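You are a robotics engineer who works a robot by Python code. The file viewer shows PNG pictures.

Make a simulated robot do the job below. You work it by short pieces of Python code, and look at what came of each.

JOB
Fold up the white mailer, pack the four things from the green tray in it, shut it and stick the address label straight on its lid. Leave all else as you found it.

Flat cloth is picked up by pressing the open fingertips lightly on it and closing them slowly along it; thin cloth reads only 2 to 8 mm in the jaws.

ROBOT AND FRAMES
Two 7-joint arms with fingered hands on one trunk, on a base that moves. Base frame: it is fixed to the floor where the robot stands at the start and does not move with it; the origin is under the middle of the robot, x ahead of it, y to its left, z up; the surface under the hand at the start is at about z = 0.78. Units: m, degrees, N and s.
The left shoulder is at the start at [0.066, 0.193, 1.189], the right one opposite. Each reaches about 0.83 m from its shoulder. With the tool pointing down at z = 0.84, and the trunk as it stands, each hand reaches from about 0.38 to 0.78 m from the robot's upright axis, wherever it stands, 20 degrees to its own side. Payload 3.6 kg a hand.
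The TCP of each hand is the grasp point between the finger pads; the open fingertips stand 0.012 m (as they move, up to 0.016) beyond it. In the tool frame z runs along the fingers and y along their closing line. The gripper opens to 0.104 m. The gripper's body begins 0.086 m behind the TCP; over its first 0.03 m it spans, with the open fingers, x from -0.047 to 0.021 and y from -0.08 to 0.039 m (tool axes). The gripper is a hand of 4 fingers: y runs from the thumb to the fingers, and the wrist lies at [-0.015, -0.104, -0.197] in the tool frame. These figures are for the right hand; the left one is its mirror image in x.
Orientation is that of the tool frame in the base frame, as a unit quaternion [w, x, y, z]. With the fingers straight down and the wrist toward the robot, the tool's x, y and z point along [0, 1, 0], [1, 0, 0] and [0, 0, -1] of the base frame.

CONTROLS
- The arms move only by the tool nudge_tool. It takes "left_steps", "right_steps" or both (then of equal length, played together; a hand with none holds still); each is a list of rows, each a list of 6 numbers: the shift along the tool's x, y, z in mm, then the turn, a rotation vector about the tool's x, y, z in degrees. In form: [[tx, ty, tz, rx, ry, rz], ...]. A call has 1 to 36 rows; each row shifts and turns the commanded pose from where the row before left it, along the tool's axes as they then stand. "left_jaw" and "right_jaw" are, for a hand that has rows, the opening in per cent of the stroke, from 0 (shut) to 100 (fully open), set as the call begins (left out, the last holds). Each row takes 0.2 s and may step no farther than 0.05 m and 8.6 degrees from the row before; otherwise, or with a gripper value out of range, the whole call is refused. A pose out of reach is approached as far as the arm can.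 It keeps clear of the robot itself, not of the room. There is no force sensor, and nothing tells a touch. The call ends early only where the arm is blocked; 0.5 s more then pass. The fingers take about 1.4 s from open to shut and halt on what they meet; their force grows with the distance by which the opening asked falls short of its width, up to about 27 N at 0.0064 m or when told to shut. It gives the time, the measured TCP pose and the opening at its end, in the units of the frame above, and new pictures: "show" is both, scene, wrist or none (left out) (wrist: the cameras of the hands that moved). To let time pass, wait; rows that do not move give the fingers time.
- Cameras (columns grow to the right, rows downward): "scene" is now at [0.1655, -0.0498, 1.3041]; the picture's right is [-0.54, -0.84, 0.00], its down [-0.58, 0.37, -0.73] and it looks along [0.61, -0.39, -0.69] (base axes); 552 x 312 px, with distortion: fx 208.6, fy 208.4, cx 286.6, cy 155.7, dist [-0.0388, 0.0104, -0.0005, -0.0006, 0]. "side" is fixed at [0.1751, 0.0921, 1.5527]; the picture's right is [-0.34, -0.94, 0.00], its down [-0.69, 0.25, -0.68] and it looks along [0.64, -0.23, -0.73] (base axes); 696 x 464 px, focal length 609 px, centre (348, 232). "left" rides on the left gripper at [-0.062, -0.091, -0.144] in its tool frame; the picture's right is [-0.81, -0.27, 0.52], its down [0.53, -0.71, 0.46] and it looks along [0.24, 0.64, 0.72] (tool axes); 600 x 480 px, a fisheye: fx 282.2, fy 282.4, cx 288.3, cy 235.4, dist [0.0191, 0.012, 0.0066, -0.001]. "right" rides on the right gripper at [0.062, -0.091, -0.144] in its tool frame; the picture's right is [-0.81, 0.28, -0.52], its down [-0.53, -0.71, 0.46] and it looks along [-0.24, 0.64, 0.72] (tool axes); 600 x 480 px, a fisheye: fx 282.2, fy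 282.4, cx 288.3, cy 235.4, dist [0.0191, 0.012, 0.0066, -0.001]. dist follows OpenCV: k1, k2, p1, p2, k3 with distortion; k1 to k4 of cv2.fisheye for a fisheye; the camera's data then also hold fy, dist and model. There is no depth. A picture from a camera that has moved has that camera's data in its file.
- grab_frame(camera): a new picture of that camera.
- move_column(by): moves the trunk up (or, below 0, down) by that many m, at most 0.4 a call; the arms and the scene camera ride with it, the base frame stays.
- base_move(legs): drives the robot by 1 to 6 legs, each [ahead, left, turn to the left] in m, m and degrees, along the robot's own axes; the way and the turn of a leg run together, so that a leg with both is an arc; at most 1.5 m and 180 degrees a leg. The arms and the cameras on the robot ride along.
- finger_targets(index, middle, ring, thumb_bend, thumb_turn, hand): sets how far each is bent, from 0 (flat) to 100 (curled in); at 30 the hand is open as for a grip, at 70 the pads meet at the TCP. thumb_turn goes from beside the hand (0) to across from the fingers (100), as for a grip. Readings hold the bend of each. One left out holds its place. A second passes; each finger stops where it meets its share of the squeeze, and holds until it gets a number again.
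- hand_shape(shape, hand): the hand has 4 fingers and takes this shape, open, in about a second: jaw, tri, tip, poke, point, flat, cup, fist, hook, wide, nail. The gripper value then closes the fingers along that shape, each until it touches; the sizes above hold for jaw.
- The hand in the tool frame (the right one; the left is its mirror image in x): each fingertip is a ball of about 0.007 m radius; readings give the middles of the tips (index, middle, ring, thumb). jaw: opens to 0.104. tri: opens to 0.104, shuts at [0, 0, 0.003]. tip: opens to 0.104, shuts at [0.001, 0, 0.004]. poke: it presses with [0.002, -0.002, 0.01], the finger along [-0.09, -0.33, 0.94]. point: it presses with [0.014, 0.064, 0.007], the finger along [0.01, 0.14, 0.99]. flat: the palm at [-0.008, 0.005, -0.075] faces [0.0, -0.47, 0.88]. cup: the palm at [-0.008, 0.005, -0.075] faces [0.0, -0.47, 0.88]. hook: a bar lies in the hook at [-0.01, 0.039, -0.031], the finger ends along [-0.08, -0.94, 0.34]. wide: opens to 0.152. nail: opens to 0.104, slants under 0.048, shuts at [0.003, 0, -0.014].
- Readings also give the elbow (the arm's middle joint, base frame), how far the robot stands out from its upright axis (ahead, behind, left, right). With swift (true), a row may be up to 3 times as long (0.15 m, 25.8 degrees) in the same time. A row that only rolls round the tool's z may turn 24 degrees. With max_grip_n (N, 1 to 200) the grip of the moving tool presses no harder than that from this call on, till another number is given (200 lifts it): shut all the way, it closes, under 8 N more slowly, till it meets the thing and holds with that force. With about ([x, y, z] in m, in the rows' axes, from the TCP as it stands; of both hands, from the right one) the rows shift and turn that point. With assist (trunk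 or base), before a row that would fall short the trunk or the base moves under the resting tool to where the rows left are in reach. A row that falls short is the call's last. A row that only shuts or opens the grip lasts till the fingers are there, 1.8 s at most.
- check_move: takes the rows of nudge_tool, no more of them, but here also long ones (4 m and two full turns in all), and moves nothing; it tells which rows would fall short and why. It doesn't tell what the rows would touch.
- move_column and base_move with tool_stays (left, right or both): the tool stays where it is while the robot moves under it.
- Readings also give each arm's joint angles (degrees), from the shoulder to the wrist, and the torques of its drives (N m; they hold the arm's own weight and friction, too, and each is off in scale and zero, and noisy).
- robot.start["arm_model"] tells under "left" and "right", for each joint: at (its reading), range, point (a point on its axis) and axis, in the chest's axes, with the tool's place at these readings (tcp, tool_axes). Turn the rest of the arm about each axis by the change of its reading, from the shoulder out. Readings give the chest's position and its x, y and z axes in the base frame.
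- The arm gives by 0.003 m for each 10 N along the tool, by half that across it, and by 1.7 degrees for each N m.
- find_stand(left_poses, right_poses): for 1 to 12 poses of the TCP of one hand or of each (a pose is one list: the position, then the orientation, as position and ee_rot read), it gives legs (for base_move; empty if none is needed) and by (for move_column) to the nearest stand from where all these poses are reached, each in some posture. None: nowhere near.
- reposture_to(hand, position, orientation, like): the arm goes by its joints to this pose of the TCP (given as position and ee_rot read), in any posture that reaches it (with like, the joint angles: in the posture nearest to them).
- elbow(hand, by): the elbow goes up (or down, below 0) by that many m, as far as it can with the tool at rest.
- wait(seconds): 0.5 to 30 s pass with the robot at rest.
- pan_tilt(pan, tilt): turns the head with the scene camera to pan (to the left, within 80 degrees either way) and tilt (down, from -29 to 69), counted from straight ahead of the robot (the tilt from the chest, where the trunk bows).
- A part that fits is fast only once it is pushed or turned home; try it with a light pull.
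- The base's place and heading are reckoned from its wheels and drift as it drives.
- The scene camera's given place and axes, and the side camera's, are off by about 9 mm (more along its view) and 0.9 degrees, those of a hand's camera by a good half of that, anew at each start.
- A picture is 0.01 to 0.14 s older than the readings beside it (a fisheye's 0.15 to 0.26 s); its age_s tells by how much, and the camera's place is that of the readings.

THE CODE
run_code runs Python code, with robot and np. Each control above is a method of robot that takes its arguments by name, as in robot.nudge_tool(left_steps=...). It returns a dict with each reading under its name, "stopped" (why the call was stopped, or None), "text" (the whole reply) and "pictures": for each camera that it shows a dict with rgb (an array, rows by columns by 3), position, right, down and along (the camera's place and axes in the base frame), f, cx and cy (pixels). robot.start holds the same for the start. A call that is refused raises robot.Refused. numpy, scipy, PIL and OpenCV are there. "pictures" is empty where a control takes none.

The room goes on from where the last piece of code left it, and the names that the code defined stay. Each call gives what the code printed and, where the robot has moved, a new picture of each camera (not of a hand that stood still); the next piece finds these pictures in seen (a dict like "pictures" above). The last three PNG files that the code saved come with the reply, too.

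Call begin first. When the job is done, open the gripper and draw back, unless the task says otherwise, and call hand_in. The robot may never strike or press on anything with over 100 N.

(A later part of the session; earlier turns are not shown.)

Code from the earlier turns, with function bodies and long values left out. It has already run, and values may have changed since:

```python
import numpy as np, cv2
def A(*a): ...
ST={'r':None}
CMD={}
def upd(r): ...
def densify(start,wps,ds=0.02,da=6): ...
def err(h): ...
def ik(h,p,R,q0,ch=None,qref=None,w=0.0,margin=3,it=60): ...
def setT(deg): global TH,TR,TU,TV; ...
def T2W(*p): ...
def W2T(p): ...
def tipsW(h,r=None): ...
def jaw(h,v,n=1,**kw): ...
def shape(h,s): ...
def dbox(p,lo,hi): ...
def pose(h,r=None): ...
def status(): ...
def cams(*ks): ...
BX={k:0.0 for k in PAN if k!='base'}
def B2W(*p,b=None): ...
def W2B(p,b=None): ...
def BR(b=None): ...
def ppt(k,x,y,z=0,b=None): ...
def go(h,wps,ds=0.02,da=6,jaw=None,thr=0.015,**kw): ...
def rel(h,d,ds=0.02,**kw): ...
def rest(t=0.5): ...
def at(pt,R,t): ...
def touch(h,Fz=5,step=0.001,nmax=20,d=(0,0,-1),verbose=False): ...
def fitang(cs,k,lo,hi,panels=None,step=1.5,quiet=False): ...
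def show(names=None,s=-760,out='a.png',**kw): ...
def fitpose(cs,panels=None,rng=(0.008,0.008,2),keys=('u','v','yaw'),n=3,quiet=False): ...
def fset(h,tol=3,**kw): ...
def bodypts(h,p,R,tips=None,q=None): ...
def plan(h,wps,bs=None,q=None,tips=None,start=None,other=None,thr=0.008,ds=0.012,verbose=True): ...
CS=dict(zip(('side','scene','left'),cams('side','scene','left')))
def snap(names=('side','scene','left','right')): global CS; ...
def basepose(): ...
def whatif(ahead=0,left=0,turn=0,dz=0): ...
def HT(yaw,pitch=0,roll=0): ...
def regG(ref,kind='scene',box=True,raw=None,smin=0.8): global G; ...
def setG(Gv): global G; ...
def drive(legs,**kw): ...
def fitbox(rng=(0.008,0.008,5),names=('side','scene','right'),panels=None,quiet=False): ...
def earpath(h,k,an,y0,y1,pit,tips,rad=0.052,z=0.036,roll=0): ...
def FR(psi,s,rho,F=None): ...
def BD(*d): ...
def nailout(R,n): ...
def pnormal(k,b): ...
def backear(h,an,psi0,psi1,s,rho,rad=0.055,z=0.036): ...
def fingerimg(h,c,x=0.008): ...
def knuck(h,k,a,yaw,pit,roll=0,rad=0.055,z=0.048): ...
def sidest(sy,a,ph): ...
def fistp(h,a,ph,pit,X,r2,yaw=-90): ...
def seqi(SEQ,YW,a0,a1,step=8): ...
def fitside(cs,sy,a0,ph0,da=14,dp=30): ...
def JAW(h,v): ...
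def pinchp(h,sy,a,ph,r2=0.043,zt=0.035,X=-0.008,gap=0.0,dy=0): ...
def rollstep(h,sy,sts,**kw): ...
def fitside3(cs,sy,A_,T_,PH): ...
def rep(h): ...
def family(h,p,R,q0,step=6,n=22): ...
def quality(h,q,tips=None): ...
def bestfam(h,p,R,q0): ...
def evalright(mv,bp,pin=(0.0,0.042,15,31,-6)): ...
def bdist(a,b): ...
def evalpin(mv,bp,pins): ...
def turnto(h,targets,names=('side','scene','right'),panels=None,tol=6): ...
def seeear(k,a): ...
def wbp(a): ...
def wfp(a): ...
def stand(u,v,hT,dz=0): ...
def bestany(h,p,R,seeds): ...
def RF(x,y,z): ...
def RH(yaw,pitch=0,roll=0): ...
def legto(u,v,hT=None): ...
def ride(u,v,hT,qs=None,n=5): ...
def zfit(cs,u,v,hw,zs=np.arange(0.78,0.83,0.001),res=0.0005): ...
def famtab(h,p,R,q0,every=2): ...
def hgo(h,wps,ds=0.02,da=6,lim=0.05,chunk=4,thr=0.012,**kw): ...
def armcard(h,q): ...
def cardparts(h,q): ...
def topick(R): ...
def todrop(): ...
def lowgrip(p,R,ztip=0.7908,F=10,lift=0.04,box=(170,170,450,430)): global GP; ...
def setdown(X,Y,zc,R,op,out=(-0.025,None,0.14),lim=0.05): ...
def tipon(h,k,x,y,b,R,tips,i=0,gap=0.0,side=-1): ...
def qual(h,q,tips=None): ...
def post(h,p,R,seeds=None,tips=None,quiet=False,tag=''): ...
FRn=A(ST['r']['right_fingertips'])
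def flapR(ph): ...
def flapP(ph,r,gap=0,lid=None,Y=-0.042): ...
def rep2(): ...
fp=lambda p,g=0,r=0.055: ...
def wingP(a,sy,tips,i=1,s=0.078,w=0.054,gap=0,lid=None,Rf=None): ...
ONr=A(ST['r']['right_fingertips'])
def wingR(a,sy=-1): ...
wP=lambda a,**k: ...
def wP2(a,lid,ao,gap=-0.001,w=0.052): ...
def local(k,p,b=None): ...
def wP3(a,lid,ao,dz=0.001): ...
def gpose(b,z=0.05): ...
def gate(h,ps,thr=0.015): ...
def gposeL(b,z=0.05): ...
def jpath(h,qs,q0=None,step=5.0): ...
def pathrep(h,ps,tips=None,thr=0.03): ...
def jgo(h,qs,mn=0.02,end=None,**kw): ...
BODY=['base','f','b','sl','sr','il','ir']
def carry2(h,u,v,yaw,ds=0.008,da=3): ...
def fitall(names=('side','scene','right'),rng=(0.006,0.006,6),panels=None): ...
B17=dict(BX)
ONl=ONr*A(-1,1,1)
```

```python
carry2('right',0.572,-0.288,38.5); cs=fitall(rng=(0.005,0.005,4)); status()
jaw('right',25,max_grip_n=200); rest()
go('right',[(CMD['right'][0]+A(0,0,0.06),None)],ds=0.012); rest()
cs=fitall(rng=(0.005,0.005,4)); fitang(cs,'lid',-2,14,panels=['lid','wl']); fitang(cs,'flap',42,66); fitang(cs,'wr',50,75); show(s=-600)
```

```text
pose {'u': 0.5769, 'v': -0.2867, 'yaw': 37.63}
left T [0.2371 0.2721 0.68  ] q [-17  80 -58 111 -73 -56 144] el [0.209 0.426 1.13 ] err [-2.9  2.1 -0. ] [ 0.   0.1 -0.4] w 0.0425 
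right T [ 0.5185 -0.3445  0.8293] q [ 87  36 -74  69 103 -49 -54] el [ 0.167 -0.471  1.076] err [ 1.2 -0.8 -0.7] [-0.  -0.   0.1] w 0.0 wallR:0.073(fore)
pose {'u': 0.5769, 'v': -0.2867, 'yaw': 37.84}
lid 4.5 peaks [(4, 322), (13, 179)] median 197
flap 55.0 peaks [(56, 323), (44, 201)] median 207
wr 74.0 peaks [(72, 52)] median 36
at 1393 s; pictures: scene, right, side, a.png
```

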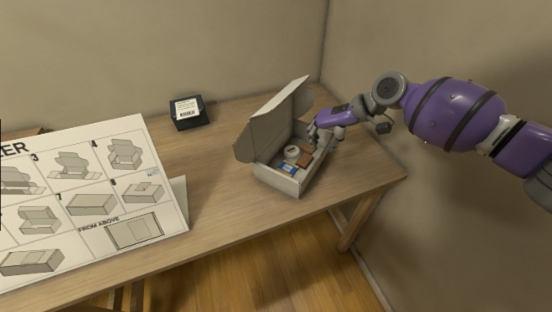

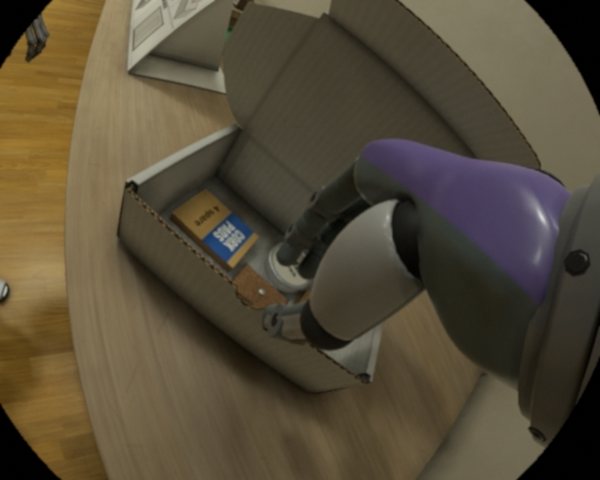

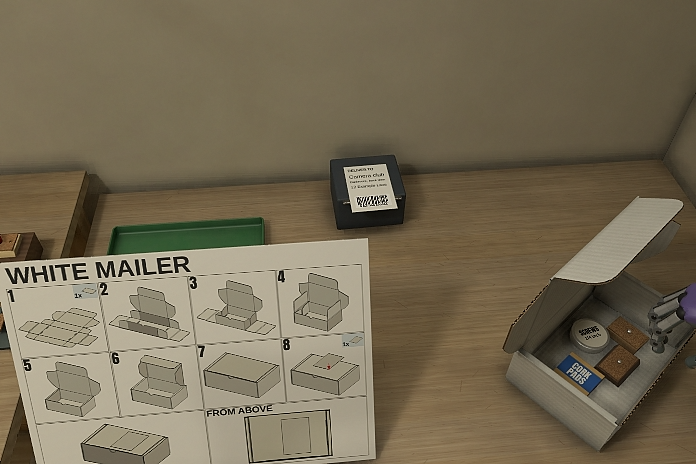

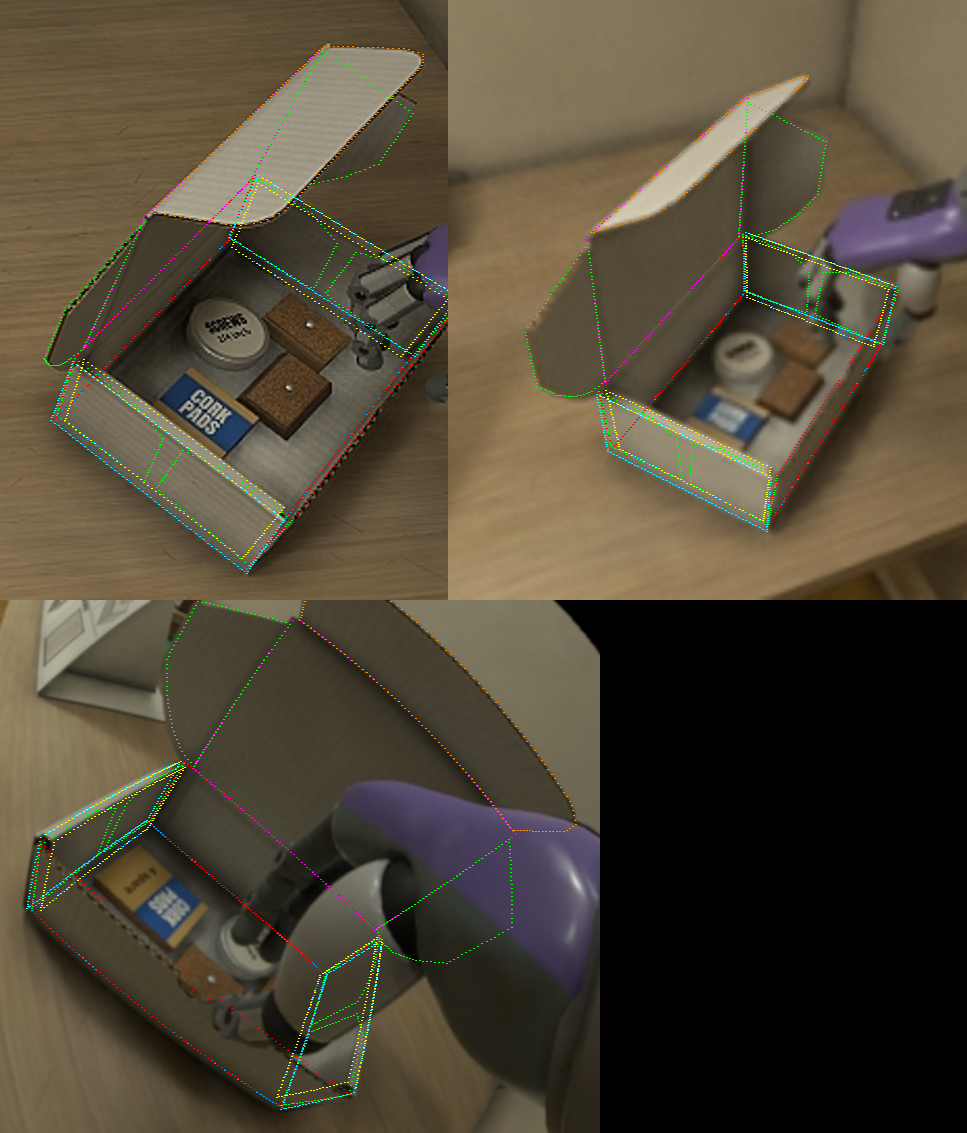

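```python
BX['wr']=64; B38=dict(BX)
HKr=A([[0.006,0.059,0.003],[-0.011,0.1055,-0.0195],[-0.0325,0.0976,-0.0239],[0.0403,0.0563,-0.0479]]); HKl=HKr*A(-1,1,1)
SL=[A(50,30,-40,90,60,-70,0),A(60,20,-50,80,-50,-20,60)]
for st in ((0.0116,-0.03,-21.2,0),(-0.03,-0.12,-10,0),(-0.03,-0.2,0,0)):
    BX.update(B38); stand(*st); print('==',st)
    for a in (0,95): post('left',*wingP(a,1,ONl,0,s=0.075,w=0.056,Rf=lambda a,sy:FR(-sy*(96+0.17*a),20,-sy*85)),tag='wing%d'%a,seeds=SL)
    post('right',*at(B2W(0.027,-0.024,0.028),FR(-12,50,12),FRn[1]),tag='pin')
    BX.update(u=0.575,v=-0.25,yaw=10)
    for h,sy,T_ in (('left',1,HKl),('right',-1,HKr)):
        post(h,*wingP(92,sy,T_,0,s=0.092,w=0.045,lid=45,Rf=lambda a,sy:FR(-sy*12,22,-sy*88)),tag='iii',seeds=SL)
whatif(); BX.update(B38)
```

```text
== (0.0116, -0.03, -21.2, 0)
wing0 left [ 49  70 -58 124  30  -7 115] marg 20 clr 0.054 el [0.31 0.37 1.08] card:0.054(palm)
wing95 left [ 80  61 -87 113 136  -9  13] marg 28 clr 0.053 el [0.37 0.31 1.1 ] card:0.053(fore)
pin right [ 73  28 -53  78  59 -66   0] marg 49 clr 0.125 el [ 0.17 -0.43  1.02] 
iii left [ 18   2 -32 120 -44 -58 134] marg 24 clr 0.138 el [0.12 0.13 0.89] 
iii right [ 51   3  18  78  59 -81  22] marg 26 clr 0.070 el [ 0.14 -0.31  0.93] 
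== (-0.03, -0.12, -10, 0)
wing0 left [ 67  66 -70 108 139 -17   9] marg 25 clr 0.054 el [0.22 0.31 1.09] card:0.054(palm)
wing95 left [ 76  55 -74  99 138 -32   6] marg 26 clr 0.053 el [0.27 0.26 1.07] card:0.053(fore)
pin right [ 59  16 -27  83  36 -79   0] marg 36 clr 0.127 el [ 0.17 -0.43  0.96] 
iii left [ 20   3 -24 119 -24 -49 117] marg 25 clr 0.138 el [0.07 0.06 0.89] 
iii right [ 42   4  15  91  58 -71  32] marg 27 clr 0.070 el [ 0.11 -0.37  0.91] 
== (-0.03, -0.2, 0, 0)
wing0 left [ 67  59 -62  98 136 -35   8] marg 28 clr 0.054 el [0.16 0.25 1.07] card:0.054(palm)
wing95 left [ 77  49 -72  89 139 -47   2] marg 25 clr 0.053 el [0.22 0.21 1.07] card:0.053(fore)
pin right [ 48   6 -10  94  20 -87  -1] marg 28 clr 0.133 el [ 0.18 -0.42  0.92] 
iii left [ 21   4 -19 119  -6 -45 100] marg 25 clr 0.138 el [0.03 0.   0.89] 
iii right [ 32   2  17 104  52 -66  40] marg 25 clr 0.070 el [ 0.1  -0.41  0.89]
at 1393 s; pictures: none, as the robot has not moved
```

```python
shape('left','flat'); fset('left',index=32); HKl=A(ST['r']['left_fingertips']); print(HKl.round(4).tolist())
shape('right','flat'); FRn=A(ST['r']['right_fingertips']); print(W2B(tipsW('right')).round(3))
def wingRh(a,sy): return FR(-sy*(56-0.32*a),18,-sy*88)
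wL=lambda a,**k: wingP(a,1,HKl,0,Rf=wingRh,**{'s':0.075,'w':0.056,**k})
Rp=FR(-12,50,12); pP=at(B2W(0.027,-0.024,0.028),Rp,FRn[1])[0]
qR=plan('right',[(pP+BD(-0.04,0.0,0.08),Rp),(pP,Rp)],tips=FRn,thr=0.02)
oth=bodypts('right',pP,Rp,FRn,qR)
pre=wL(0,gap=0.02); print(W2T(pre[0]))
up_=[(T2W(0.27,0.12,0.72),HT(-30,-15)),(T2W(0.30,0.0,0.80),HT(-30,-35)),(T2W(0.36,-0.02,0.90),FR(-18,25,-60,F=TR)),(pre[0]+BD(0,0.04,0),pre[1]),pre]
an=[0,25,50,75,95]
plan('left',up_+[wL(a) for a in an],bs=[None]*5+[{'wl':a} for a in an],tips=HKl,other=oth)
```

```text
left [29.0, 1.0, 2.0, 33.0, 4.0] [[-6, 61, 2], [10, 105, -19], [32, 94, -20], [-41, 56, -47]]
[[-0.0055, 0.0614, 0.0024], [0.0105, 0.105, -0.0186], [0.0322, 0.0941, -0.0197], [-0.0408, 0.0563, -0.0474]]
[[ 0.004  0.019  0.135]
 [ 0.017 -0.001  0.128]
 [ 0.011 -0.023  0.131]
 [-0.043  0.045  0.157]]
0 q [101  43 -86  91  81 -56  11]    | 
1 q [ 94  33 -88  77  78 -48   8]    | 
[ 0.5022 -0.1186  0.943 ]
0 q [ -9  70 -56 126 -68 -55 114]    | 
1 q [ -3  54 -57 132 -80 -59 100]    | 
2 q [ -5  61 -37 141 -55 -49 157] IK39 card:0.041(tip)  | 
3 q [ 20  46 -34 137 -24 -52 153] IK36 card:0.035(tip)  | 
4 q [ 28  40 -38 131 -21 -54 149]    | 
5 q [ 28  38 -40 132 -24 -56 148]    | index/wl:-1 index_tip/wl:0
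6 q [ 27  25 -44 131 -36 -66 146]    | index_tip/wl:0 index/wl:0
7 q [ 28  14 -48 125 -48 -74 146]    | index_tip/wl:0 index/wl:3
8 q [ 31   3 -50 115 -57 -79 149]    | index_tip/wl:0 index/wl:5
9 q [ 35  -5 -50 105 -62 -83 153]    | index_tip/wl:0 index/wl:7
at 1396 s; pictures: scene, right, left, side
```

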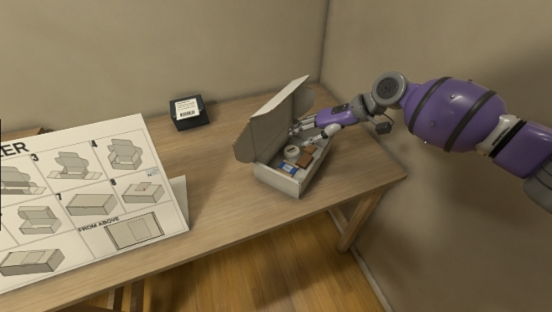

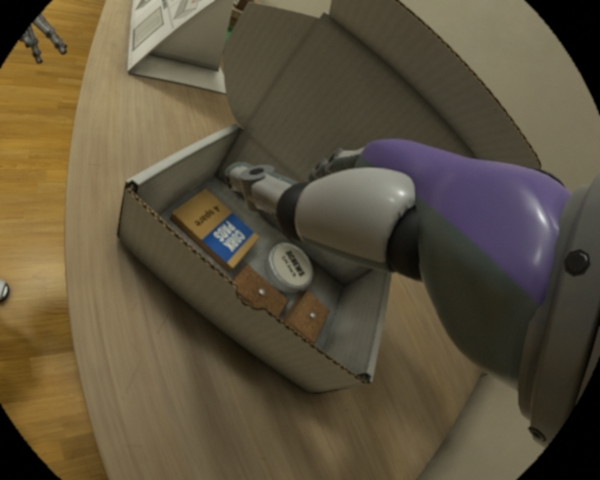

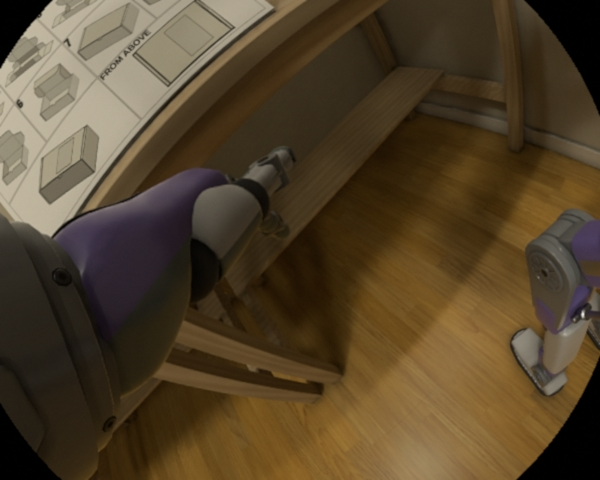

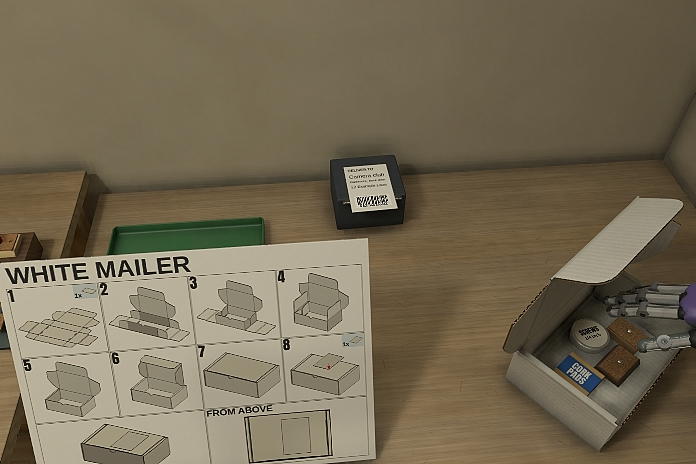

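```python
go('right',[(CMD['right'][0]+BD(-0.04,0,0.02),None)]); upd(robot.elbow(hand='right',by=-0.16)); rest(); status()
REF=cams('scene')[0]
drive([[0,0,14.0]],tool_stays='right'); status()
drive([legto(-0.04,-0.14)],tool_stays='right')
g=regG(REF,smin=0.7)
if g is not None: setG(g)
print(W2T(basepose()[0]),basepose()[1]+14); status()
cs=snap(('side','scene','right')); show(s=-560)
```

```text
left T [0.2372 0.2722 0.68  ] q [-17  80 -58 111 -73 -56 144] el [0.209 0.426 1.13 ] err [-2.8  2.2 -0. ] [ 0.   0.1 -0.3] w 0.0466 
right T [ 0.488  -0.3678  0.9102] q [ 64  17  -8  82  59 -95 -52] el [ 0.162 -0.392  0.981] err [2.3 0.4 0.2] [-0.  -0.   0.1] w 0.0 
base [0.0041, -0.0214, -22.1]
left T [0.1622 0.3168 0.6797] q [-17  80 -58 111 -73 -56 144] el [0.098 0.455 1.129] err [0. 0. 0.] [0. 0. 0.] w 0.0466 
right T [ 0.4835 -0.3734  0.9103] q [ 50  29   8  94  64 -97 -49] el [ 0.164 -0.402  0.964] err [0. 0. 0.] [0. 0. 0.] w 0.0 
base [-0.073, -0.1175, -22.3]
regG n 37 G [ 0.0029  0.0085 -0.6971] med px 0.25
[-0.0414 -0.1411  0.    ] -7.602903457942556
left T [0.1126 0.2093 0.6793] q [-17  80 -58 111 -73 -56 144] el [0.046 0.347 1.129] err [-0.  0.  0.] [-0. -0.  0.] w 0.0466 
right T [ 0.4836 -0.3698  0.9107] q [ 56  19  -5  95  54 -92 -39] el [ 0.157 -0.459  0.962] err [ 0. -0.  0.] [ 0.  0. -0.] w 0.0 wallR:0.072(fore)
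at 1406 s; pictures: scene, right, left, side, a.png
```

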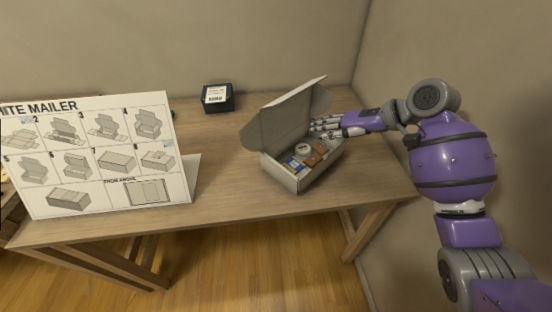

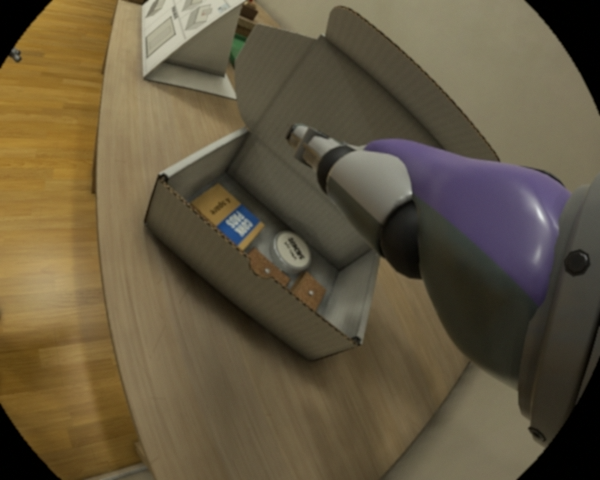

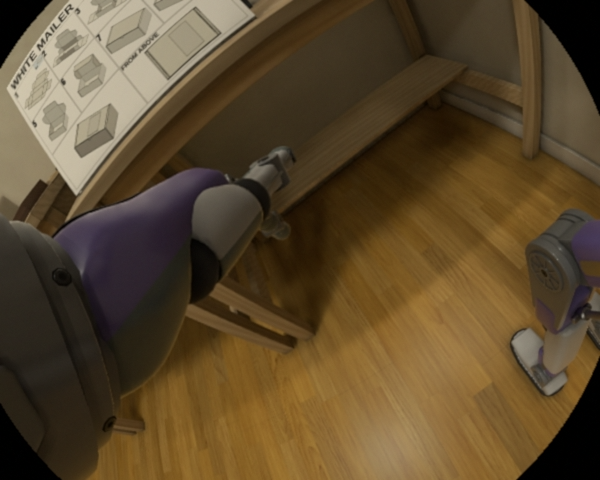

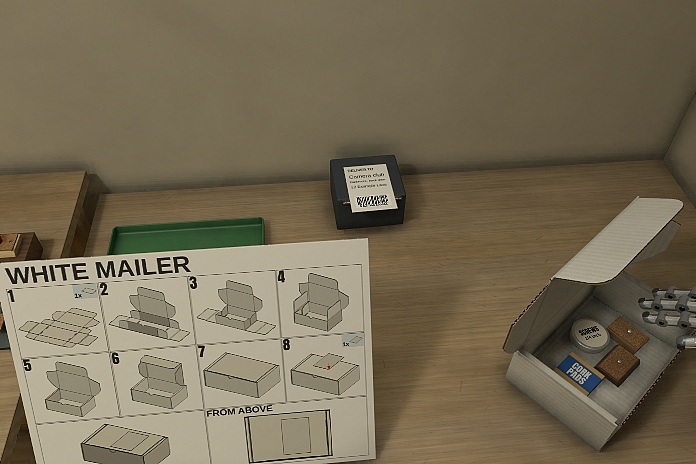

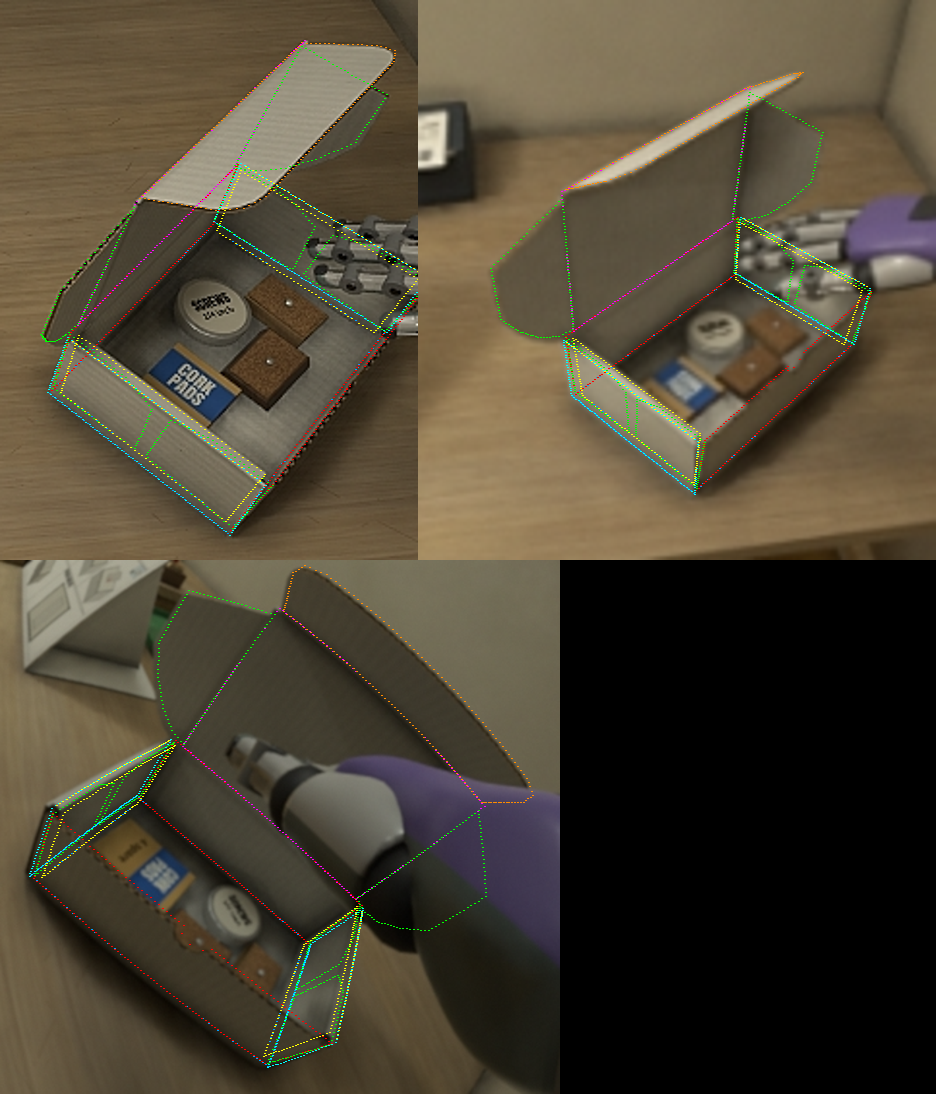

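```python
pre=wL(0,gap=0.02)
up_=[(T2W(0.22,0.12,0.73),HT(-15,-30)),(T2W(0.29,0.02,0.84),FR(-12,28,-40,F=TR)),(T2W(0.38,-0.06,0.92),FR(-15,20,-75,F=TR)),(pre[0]+BD(0,0.03,0),pre[1]),pre]
qR=plan('right',[(pP+BD(-0.04,0.0,0.08),Rp),(pP,Rp)],tips=FRn,thr=0.02); oth=bodypts('right',pP,Rp,FRn,qR)
plan('left',up_+[wL(a) for a in an],bs=[None]*5+[{'wl':a} for a in an],tips=HKl,other=oth)
print(pathrep('left',densify(CMD['left'],up_)))
```

```text
0 q [ 58  11 -11  97  30 -99  -3]    | 
1 q [ 57   7 -15  81  26 -84  -7]    | 
0 q [ -9  72 -54 114 -89 -61 138]    | 
1 q [  1  84 -43 141 -41 -47 146] IK6   | 
2 q [ 16  66 -36 140 -25 -41 154] IK6   | 
3 q [ 38  54 -41 124  -6 -33 150]    | 
4 q [ 43  50 -45 120  -4 -35 147]    | 
5 q [ 42  48 -45 122  -7 -38 147]    | index/wl:-1 index_tip/wl:0
6 q [ 38  38 -45 126 -18 -52 148]    | index_tip/wl:0 index/wl:0
7 q [ 37  26 -48 124 -29 -63 147]    | index_tip/wl:0 index/wl:3
8 q [ 38  14 -50 118 -39 -71 148]    | index_tip/wl:0 index/wl:5
9 q [ 40   6 -51 110 -46 -76 150]    | index_tip/wl:0 index/wl:7
left end [ 0.502 -0.119  0.943] [ 43  49 -44 120  -4 -35 147] IK6 card:0.058(tip) other 0.179 | index/wl:14 index_tip/wl:14
-0.012084476391079159
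at 1406 s; pictures: none, as the robot has not moved
```

```python
def tabclr(h,ps):
    q=A(ST['r'][h+'_joint angles']); w=1; em=0
    for pp,RR in ps:
        q,e,_=ik(h,pp,RR,q,it=14,margin=2); em=max(em,e); n,P,r=bodypts(h,pp,RR,None,q); T=W2T(P); w=min(w,min(dbox(t,(0.40,-0.6,0.0),(1.02,2,0.78))-rr for t,rr in zip(T,r)))
    return w,em
up_=[(T2W(0.22,0.10,0.73),HT(-15,-40)),(T2W(0.30,-0.04,0.82),FR(-14,18,-35,F=TR)),(T2W(0.42,-0.085,0.91),FR(-15,16,-70,F=TR)),(pre[0]+BD(0,0.03,0),pre[1]),pre]
ps=densify(CMD['left'],up_); w,em=tabclr('left',ps); print(w,em); pathrep('left',ps)
if w>0.02 and em<3:
    go('left',up_); rest()
    go('right',[(pP+BD(-0.04,0.0,0.08),Rp),(pP+A(0,0,0.008),Rp)]); rest(); status()
    cs=snap(); fitpose(cs,BODY+['lid','wl','flap'],rng=None); show(s=-560,pts=np.vstack([tipsW('left')[:1],tipsW('right')[:3]]))
```

```text
0.0608342363594351 0.0015563441091820816
left end [ 0.502 -0.119  0.943] [ 42  48 -42 120  -2 -35 144] IK0  other 0.179 | index/wl:14 index_tip/wl:14
left T [ 0.5002 -0.1209  0.9445] q [ 42  48 -42 121  -2 -36 143] el [0.16  0.25  0.991] err [-2.1 -2.2  1.5] [ 0.2  0.1 -0.2] w 0.0466 card:0.072(palm)
right T [ 0.513  -0.3078  0.8226] q [ 59  12 -20  82  31 -83  -2] el [ 0.18  -0.412  0.957] err [-0.3  0.9 -1.3] [-0.2  0.  -0.2] w 0.0 
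pose {'u': 0.5731, 'v': -0.2874, 'yaw': 37.6}
at 1417 s; pictures: scene, right, left, side, a.png
```

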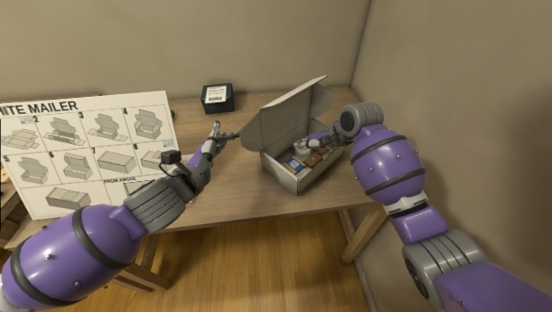

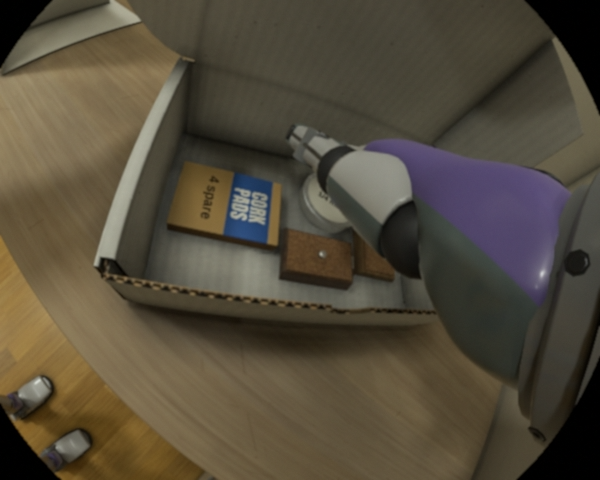

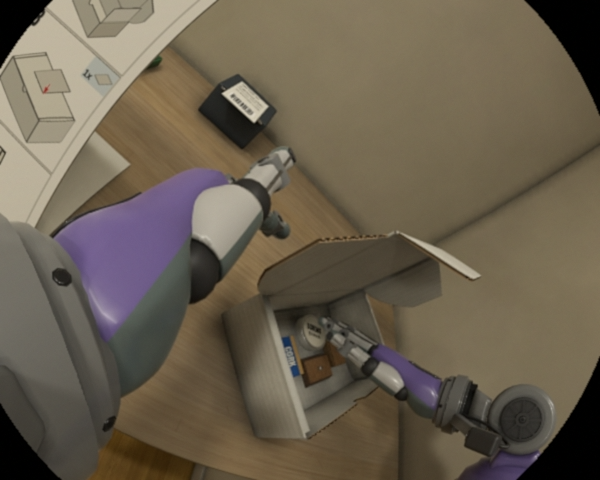

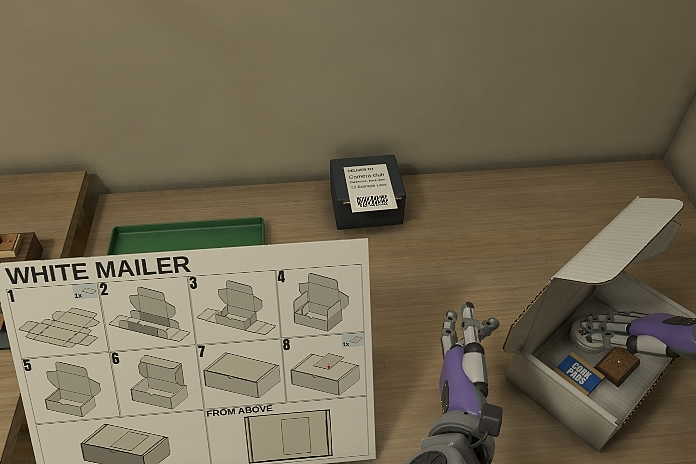

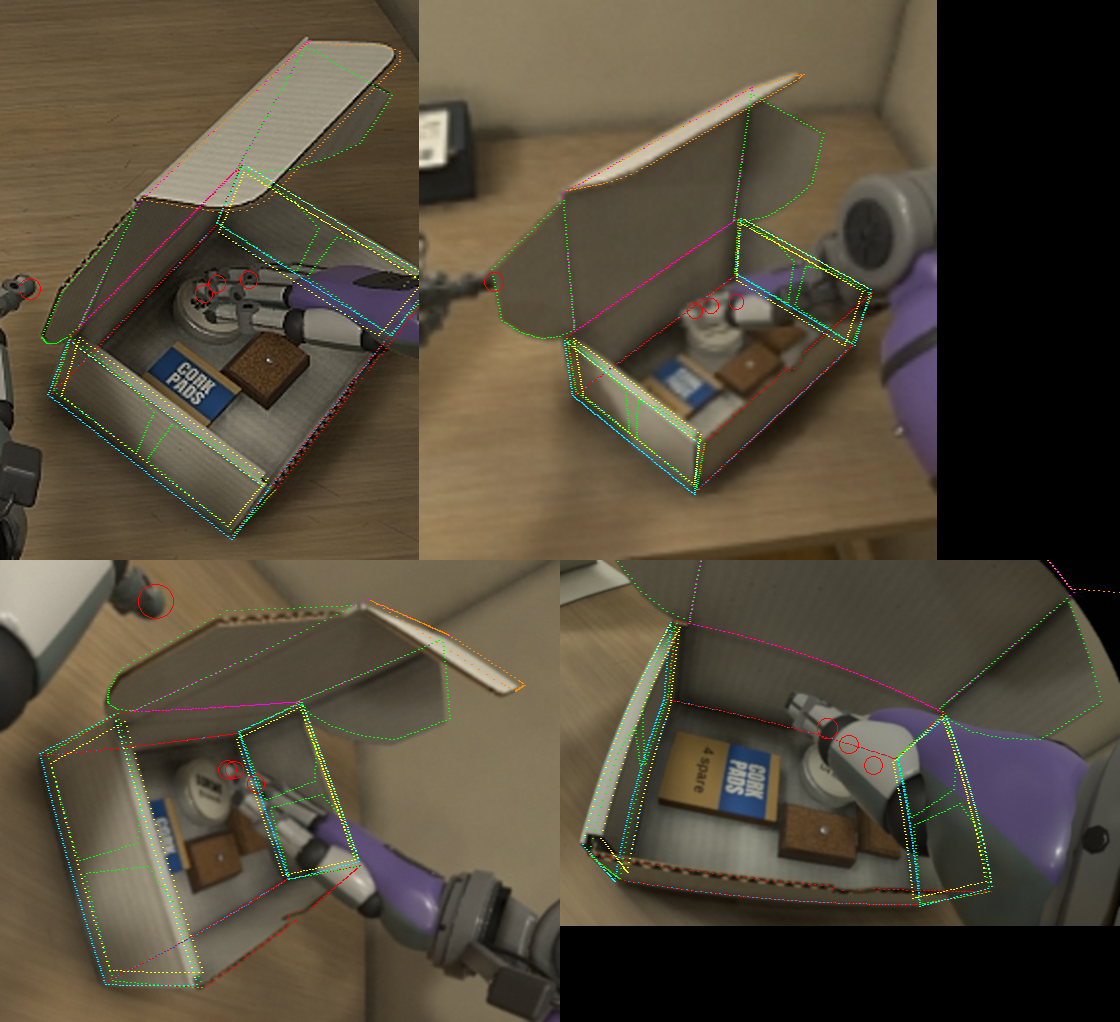

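```python
BX.update(u=0.5745,v=-0.287,yaw=37.7,lid=5.0)
rel('right',(0,0,-0.010),thr=None); touch('right',Fz=11,step=0.0015,nmax=13); print(W2B(tipsW('right')).round(4)[:3])
R0=rest()
wL2=lambda a,lid,gap=0.0,s=0.067,w=0.057: wingP(a,1,HKl,0,Rf=wingRh,s=s,w=w,lid=lid,gap=gap)
go('left',[wL2(0,5,0.012),wL2(0,5,0.002)],ds=0.006)
seq=[(5,7),(10,9),(15,11),(20,12.5),(26,13),(32,13),(38,13),(45,13)]
go('left',[wL2(a,l,-0.001) for a,l in seq],ds=0.012); rest(); rep2()
cs=snap()
fitpose([CS['side'],CS['scene'],CS['right']],BODY,rng=None); fitang(cs,'lid',0,26,panels=['lid','wr','flap'],step=1.5); fitang(cs,'wl',15,65)
show(s=-560,pts=np.vstack([tipsW('left')[:1]])); print(local('wl',tipsW('left')[0]))
```

```text
right touch n 12 lag 2.2 F [2.4 0.6 6. ] tipz [27.1 17.7 20.3 57.9]
[[ 0.0347 -0.0063  0.0271]
 [ 0.0364 -0.03    0.0177]
 [ 0.0201 -0.0488  0.0203]]
left F(B) [ 7.4 -5.6 -0.5] err [-2.3  0.8  0.5] tip0 [0.0305 0.1549 0.1361]
right F(B) [-0.5 -0.4 -0.3] err [ 0.8 -1.1  3.4] tip0 [ 0.0347 -0.0063  0.0279]
pose {'u': 0.5738, 'v': -0.2885, 'yaw': 37.25}
lid 15.5 peaks [(15, 667), (26, 278)] median 282
wl 35.0 peaks [(34, 167), (52, 111), (58, 110)] median 111
[ 0.2198  0.164  -0.0044]
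at 1430 s; pictures: scene, right, left, side, a.png
```

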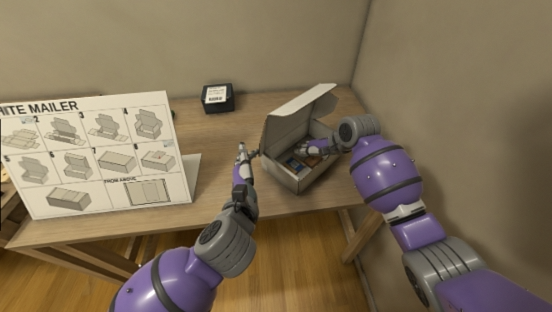

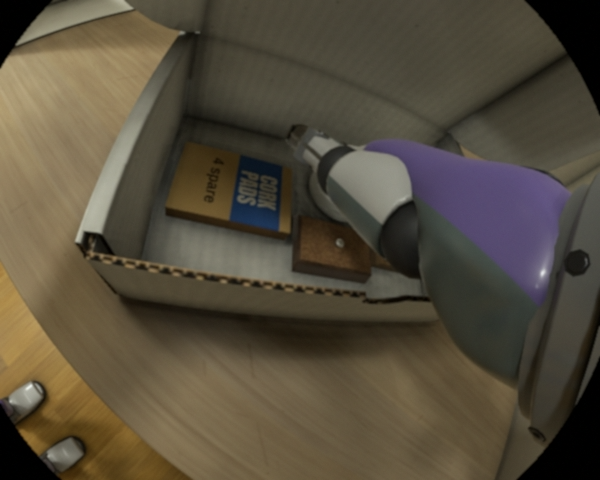

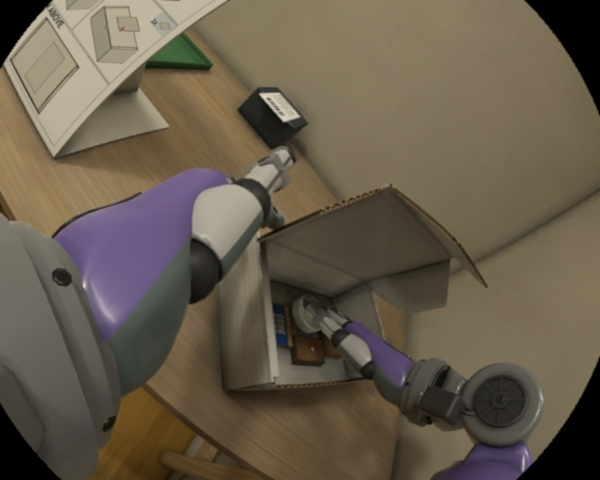

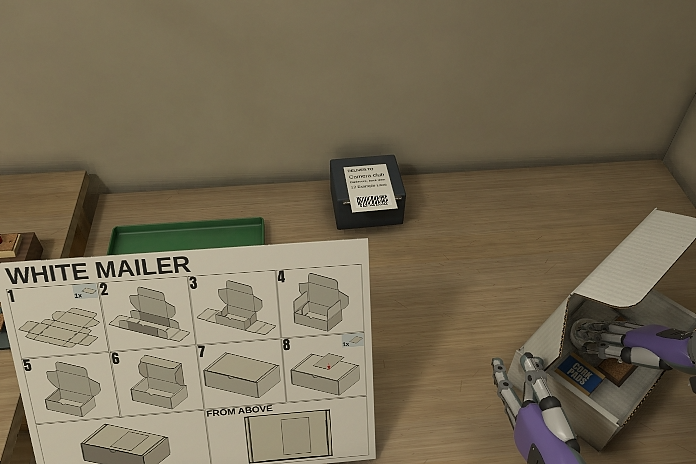

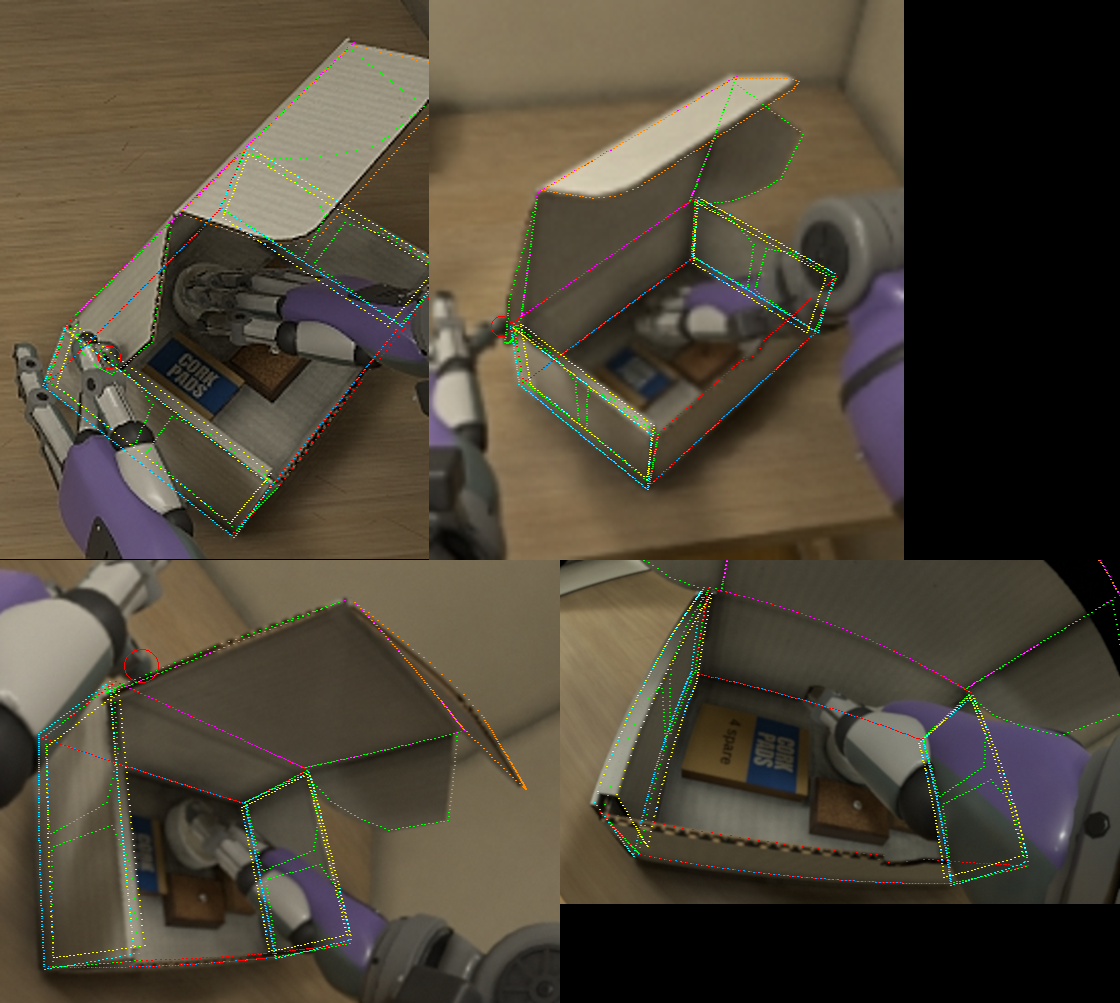

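```python
lc=local('wl',tipsW('left')[0])
def wL3(a,lid,dw=0.0): return at(ppt('wl',lc[0],lc[1]-dw,lc[2],{**BX,'wl':a,'lid':lid}),wingRh(min(a+10,98),1),HKl[0])
seq=[(41,15,0.001),(47,14.5,0.002),(53,14,0.003),(59,13.5,0.003),(65,13,0.003),(71,12,0.003),(77,11,0.003),(82,10,0.003),(86,9,0.003)]
go('left',[wL3(*s) for s in seq],ds=0.012); rest(); rep2()
cs=snap()
fitpose([CS['side'],CS['scene'],CS['right']],BODY,rng=None); fitang(cs,'lid',0,22,panels=['lid','wr','flap'],step=1.5); fitang(cs,'wl',65,108)
show(s=-560,pts=np.vstack([tipsW('left')[:1]])); print(local('wl',tipsW('left')[0])); status()
```

```text
left F(B) [ 15.6 -11.2  -6.8] err [-3.9  0.8  0.8] tip0 [0.0104 0.117  0.1374]
right F(B) [-0.5 -0.5 -0.4] err [ 0.9 -3.1  3.5] tip0 [ 0.0363 -0.0076  0.028 ]
pose {'u': 0.5738, 'v': -0.2885, 'yaw': 37.49}
lid 9.5 peaks [(9, 662), (16, 340)] median 318
wl 84.0 peaks [(84, 178), (65, 128), (96, 120)] median 122
[ 0.2203  0.1628 -0.0059]
left T [ 0.4735 -0.24    0.9296] q [ 35   3 -49 110 -50 -72 148] el [0.116 0.03  0.893] err [-3.6 -1.7  0.8] [ 0.2  0.  -0.1] w 0.0451 
right T [ 0.5159 -0.3107  0.7979] q [ 57  12 -21  80  30 -77  -4] el [ 0.172 -0.415  0.95 ] err [ 2.6 -1.9  3.5] [ 0.2 -1.4 -0.3] w 0.0 table:0.073(palm)
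at 1432 s; pictures: scene, left, side, a.png
```

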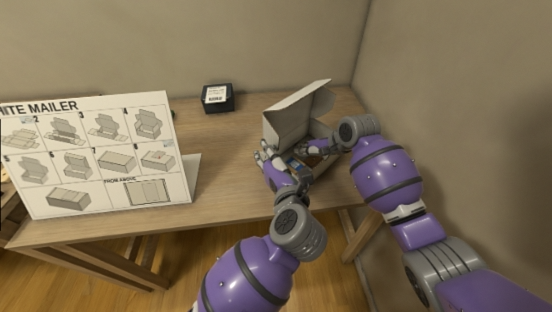

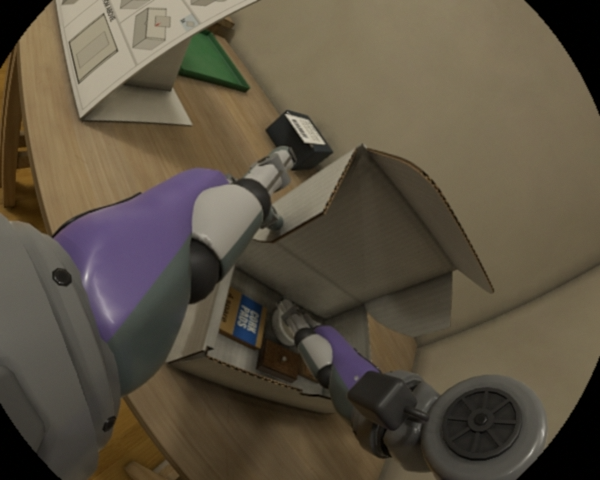

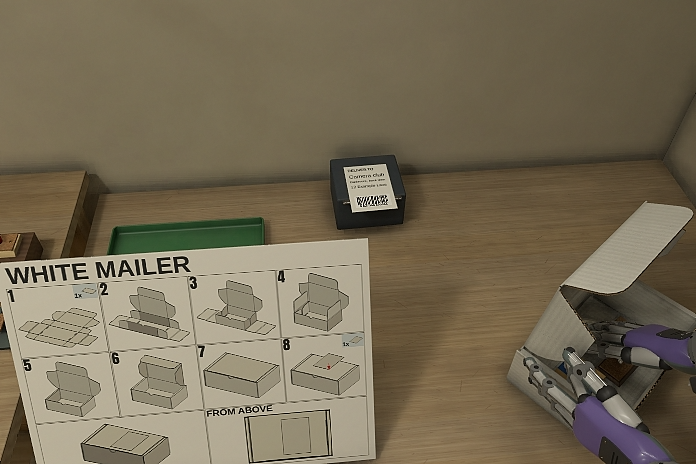

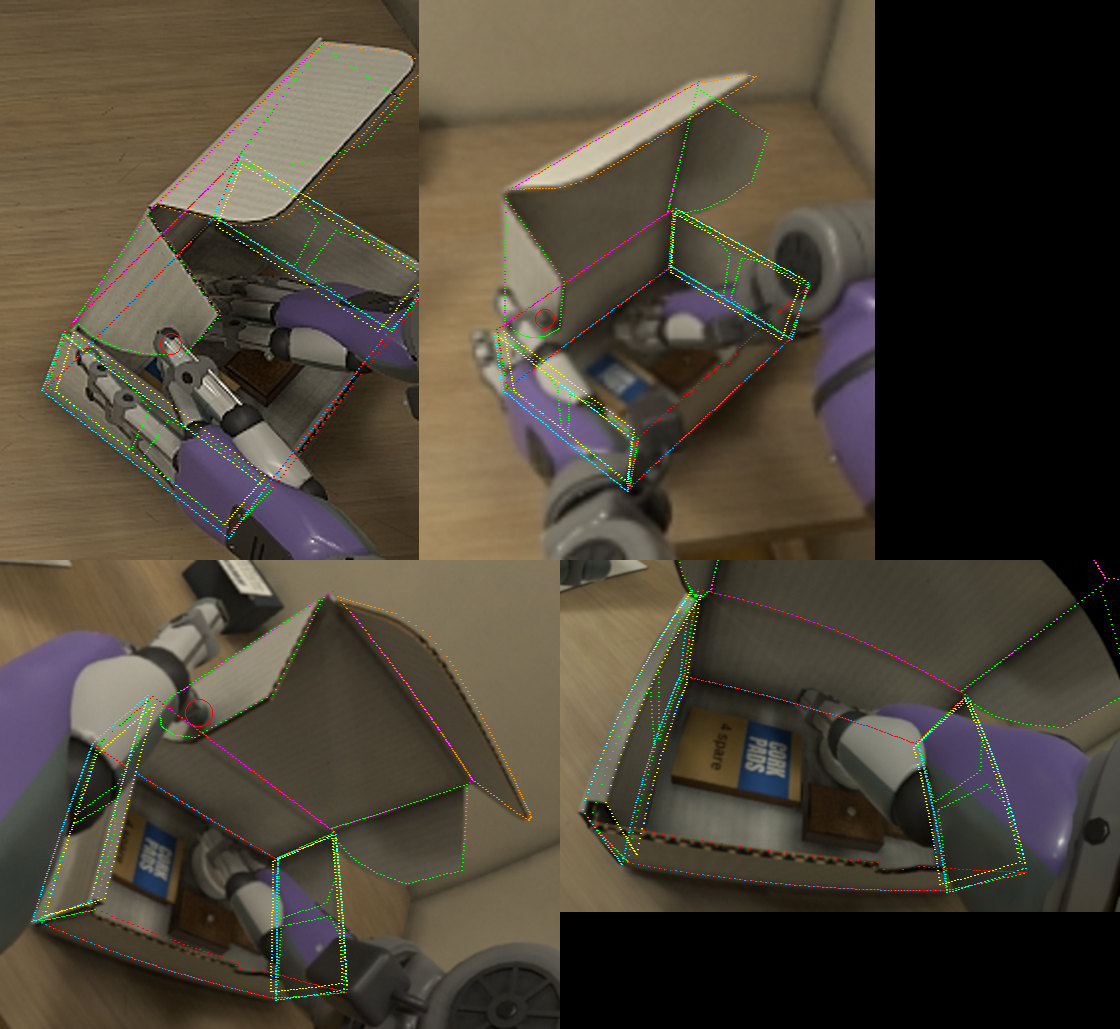

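```python
go('left',[wL3(90,8,0.003),wL3(94,7.5,0.003)],ds=0.012); rest()
go('left',[wL3(a,l,0.003) for a,l in ((85,7),(75,6),(65,6),(55,6),(45,6))],ds=0.012)
go('left',[(CMD['left'][0]+BD(0.0,0.04,0.0),None)])
go('right',[(CMD['right'][0]+A(0,0,0.025),None),(pP+BD(-0.06,0.0,0.10),Rp)],ds=0.012); rest(); status()
cs=snap()
fitpose(cs,BODY,rng=None); fitang(cs,'lid',0,16,panels=['lid'],step=1); fitang(cs,'flap',42,62); fitang(cs,'wl',50,80); fitang(cs,'wr',50,75)
show(s=-560)
```

```text
left T [ 0.438  -0.1569  0.9341] q [ 26  27 -42 130 -32 -60 145] el [0.093 0.168 0.915] err [-1.5 -0.7  0.6] [-0.  -0.2 -0.2] w 0.0475 
right T [ 0.4649 -0.3455  0.9145] q [  59   18  -15  102   38 -100    4] el [ 0.17  -0.455  0.963] err [-0.8 -0.3 -1.4] [-0.   0.1 -0.4] w 0.0 
pose {'u': 0.5732, 'v': -0.2878, 'yaw': 38.21}
lid 6.7 peaks [(7, 334)] median 218
flap 57.0 peaks [(57, 328)] median 267
wl 58.5 peaks [(59, 224)] median 155
wr 64.0 peaks [(65, 102)] median 92
at 1441 s; pictures: scene, right, left, side, a.png
```

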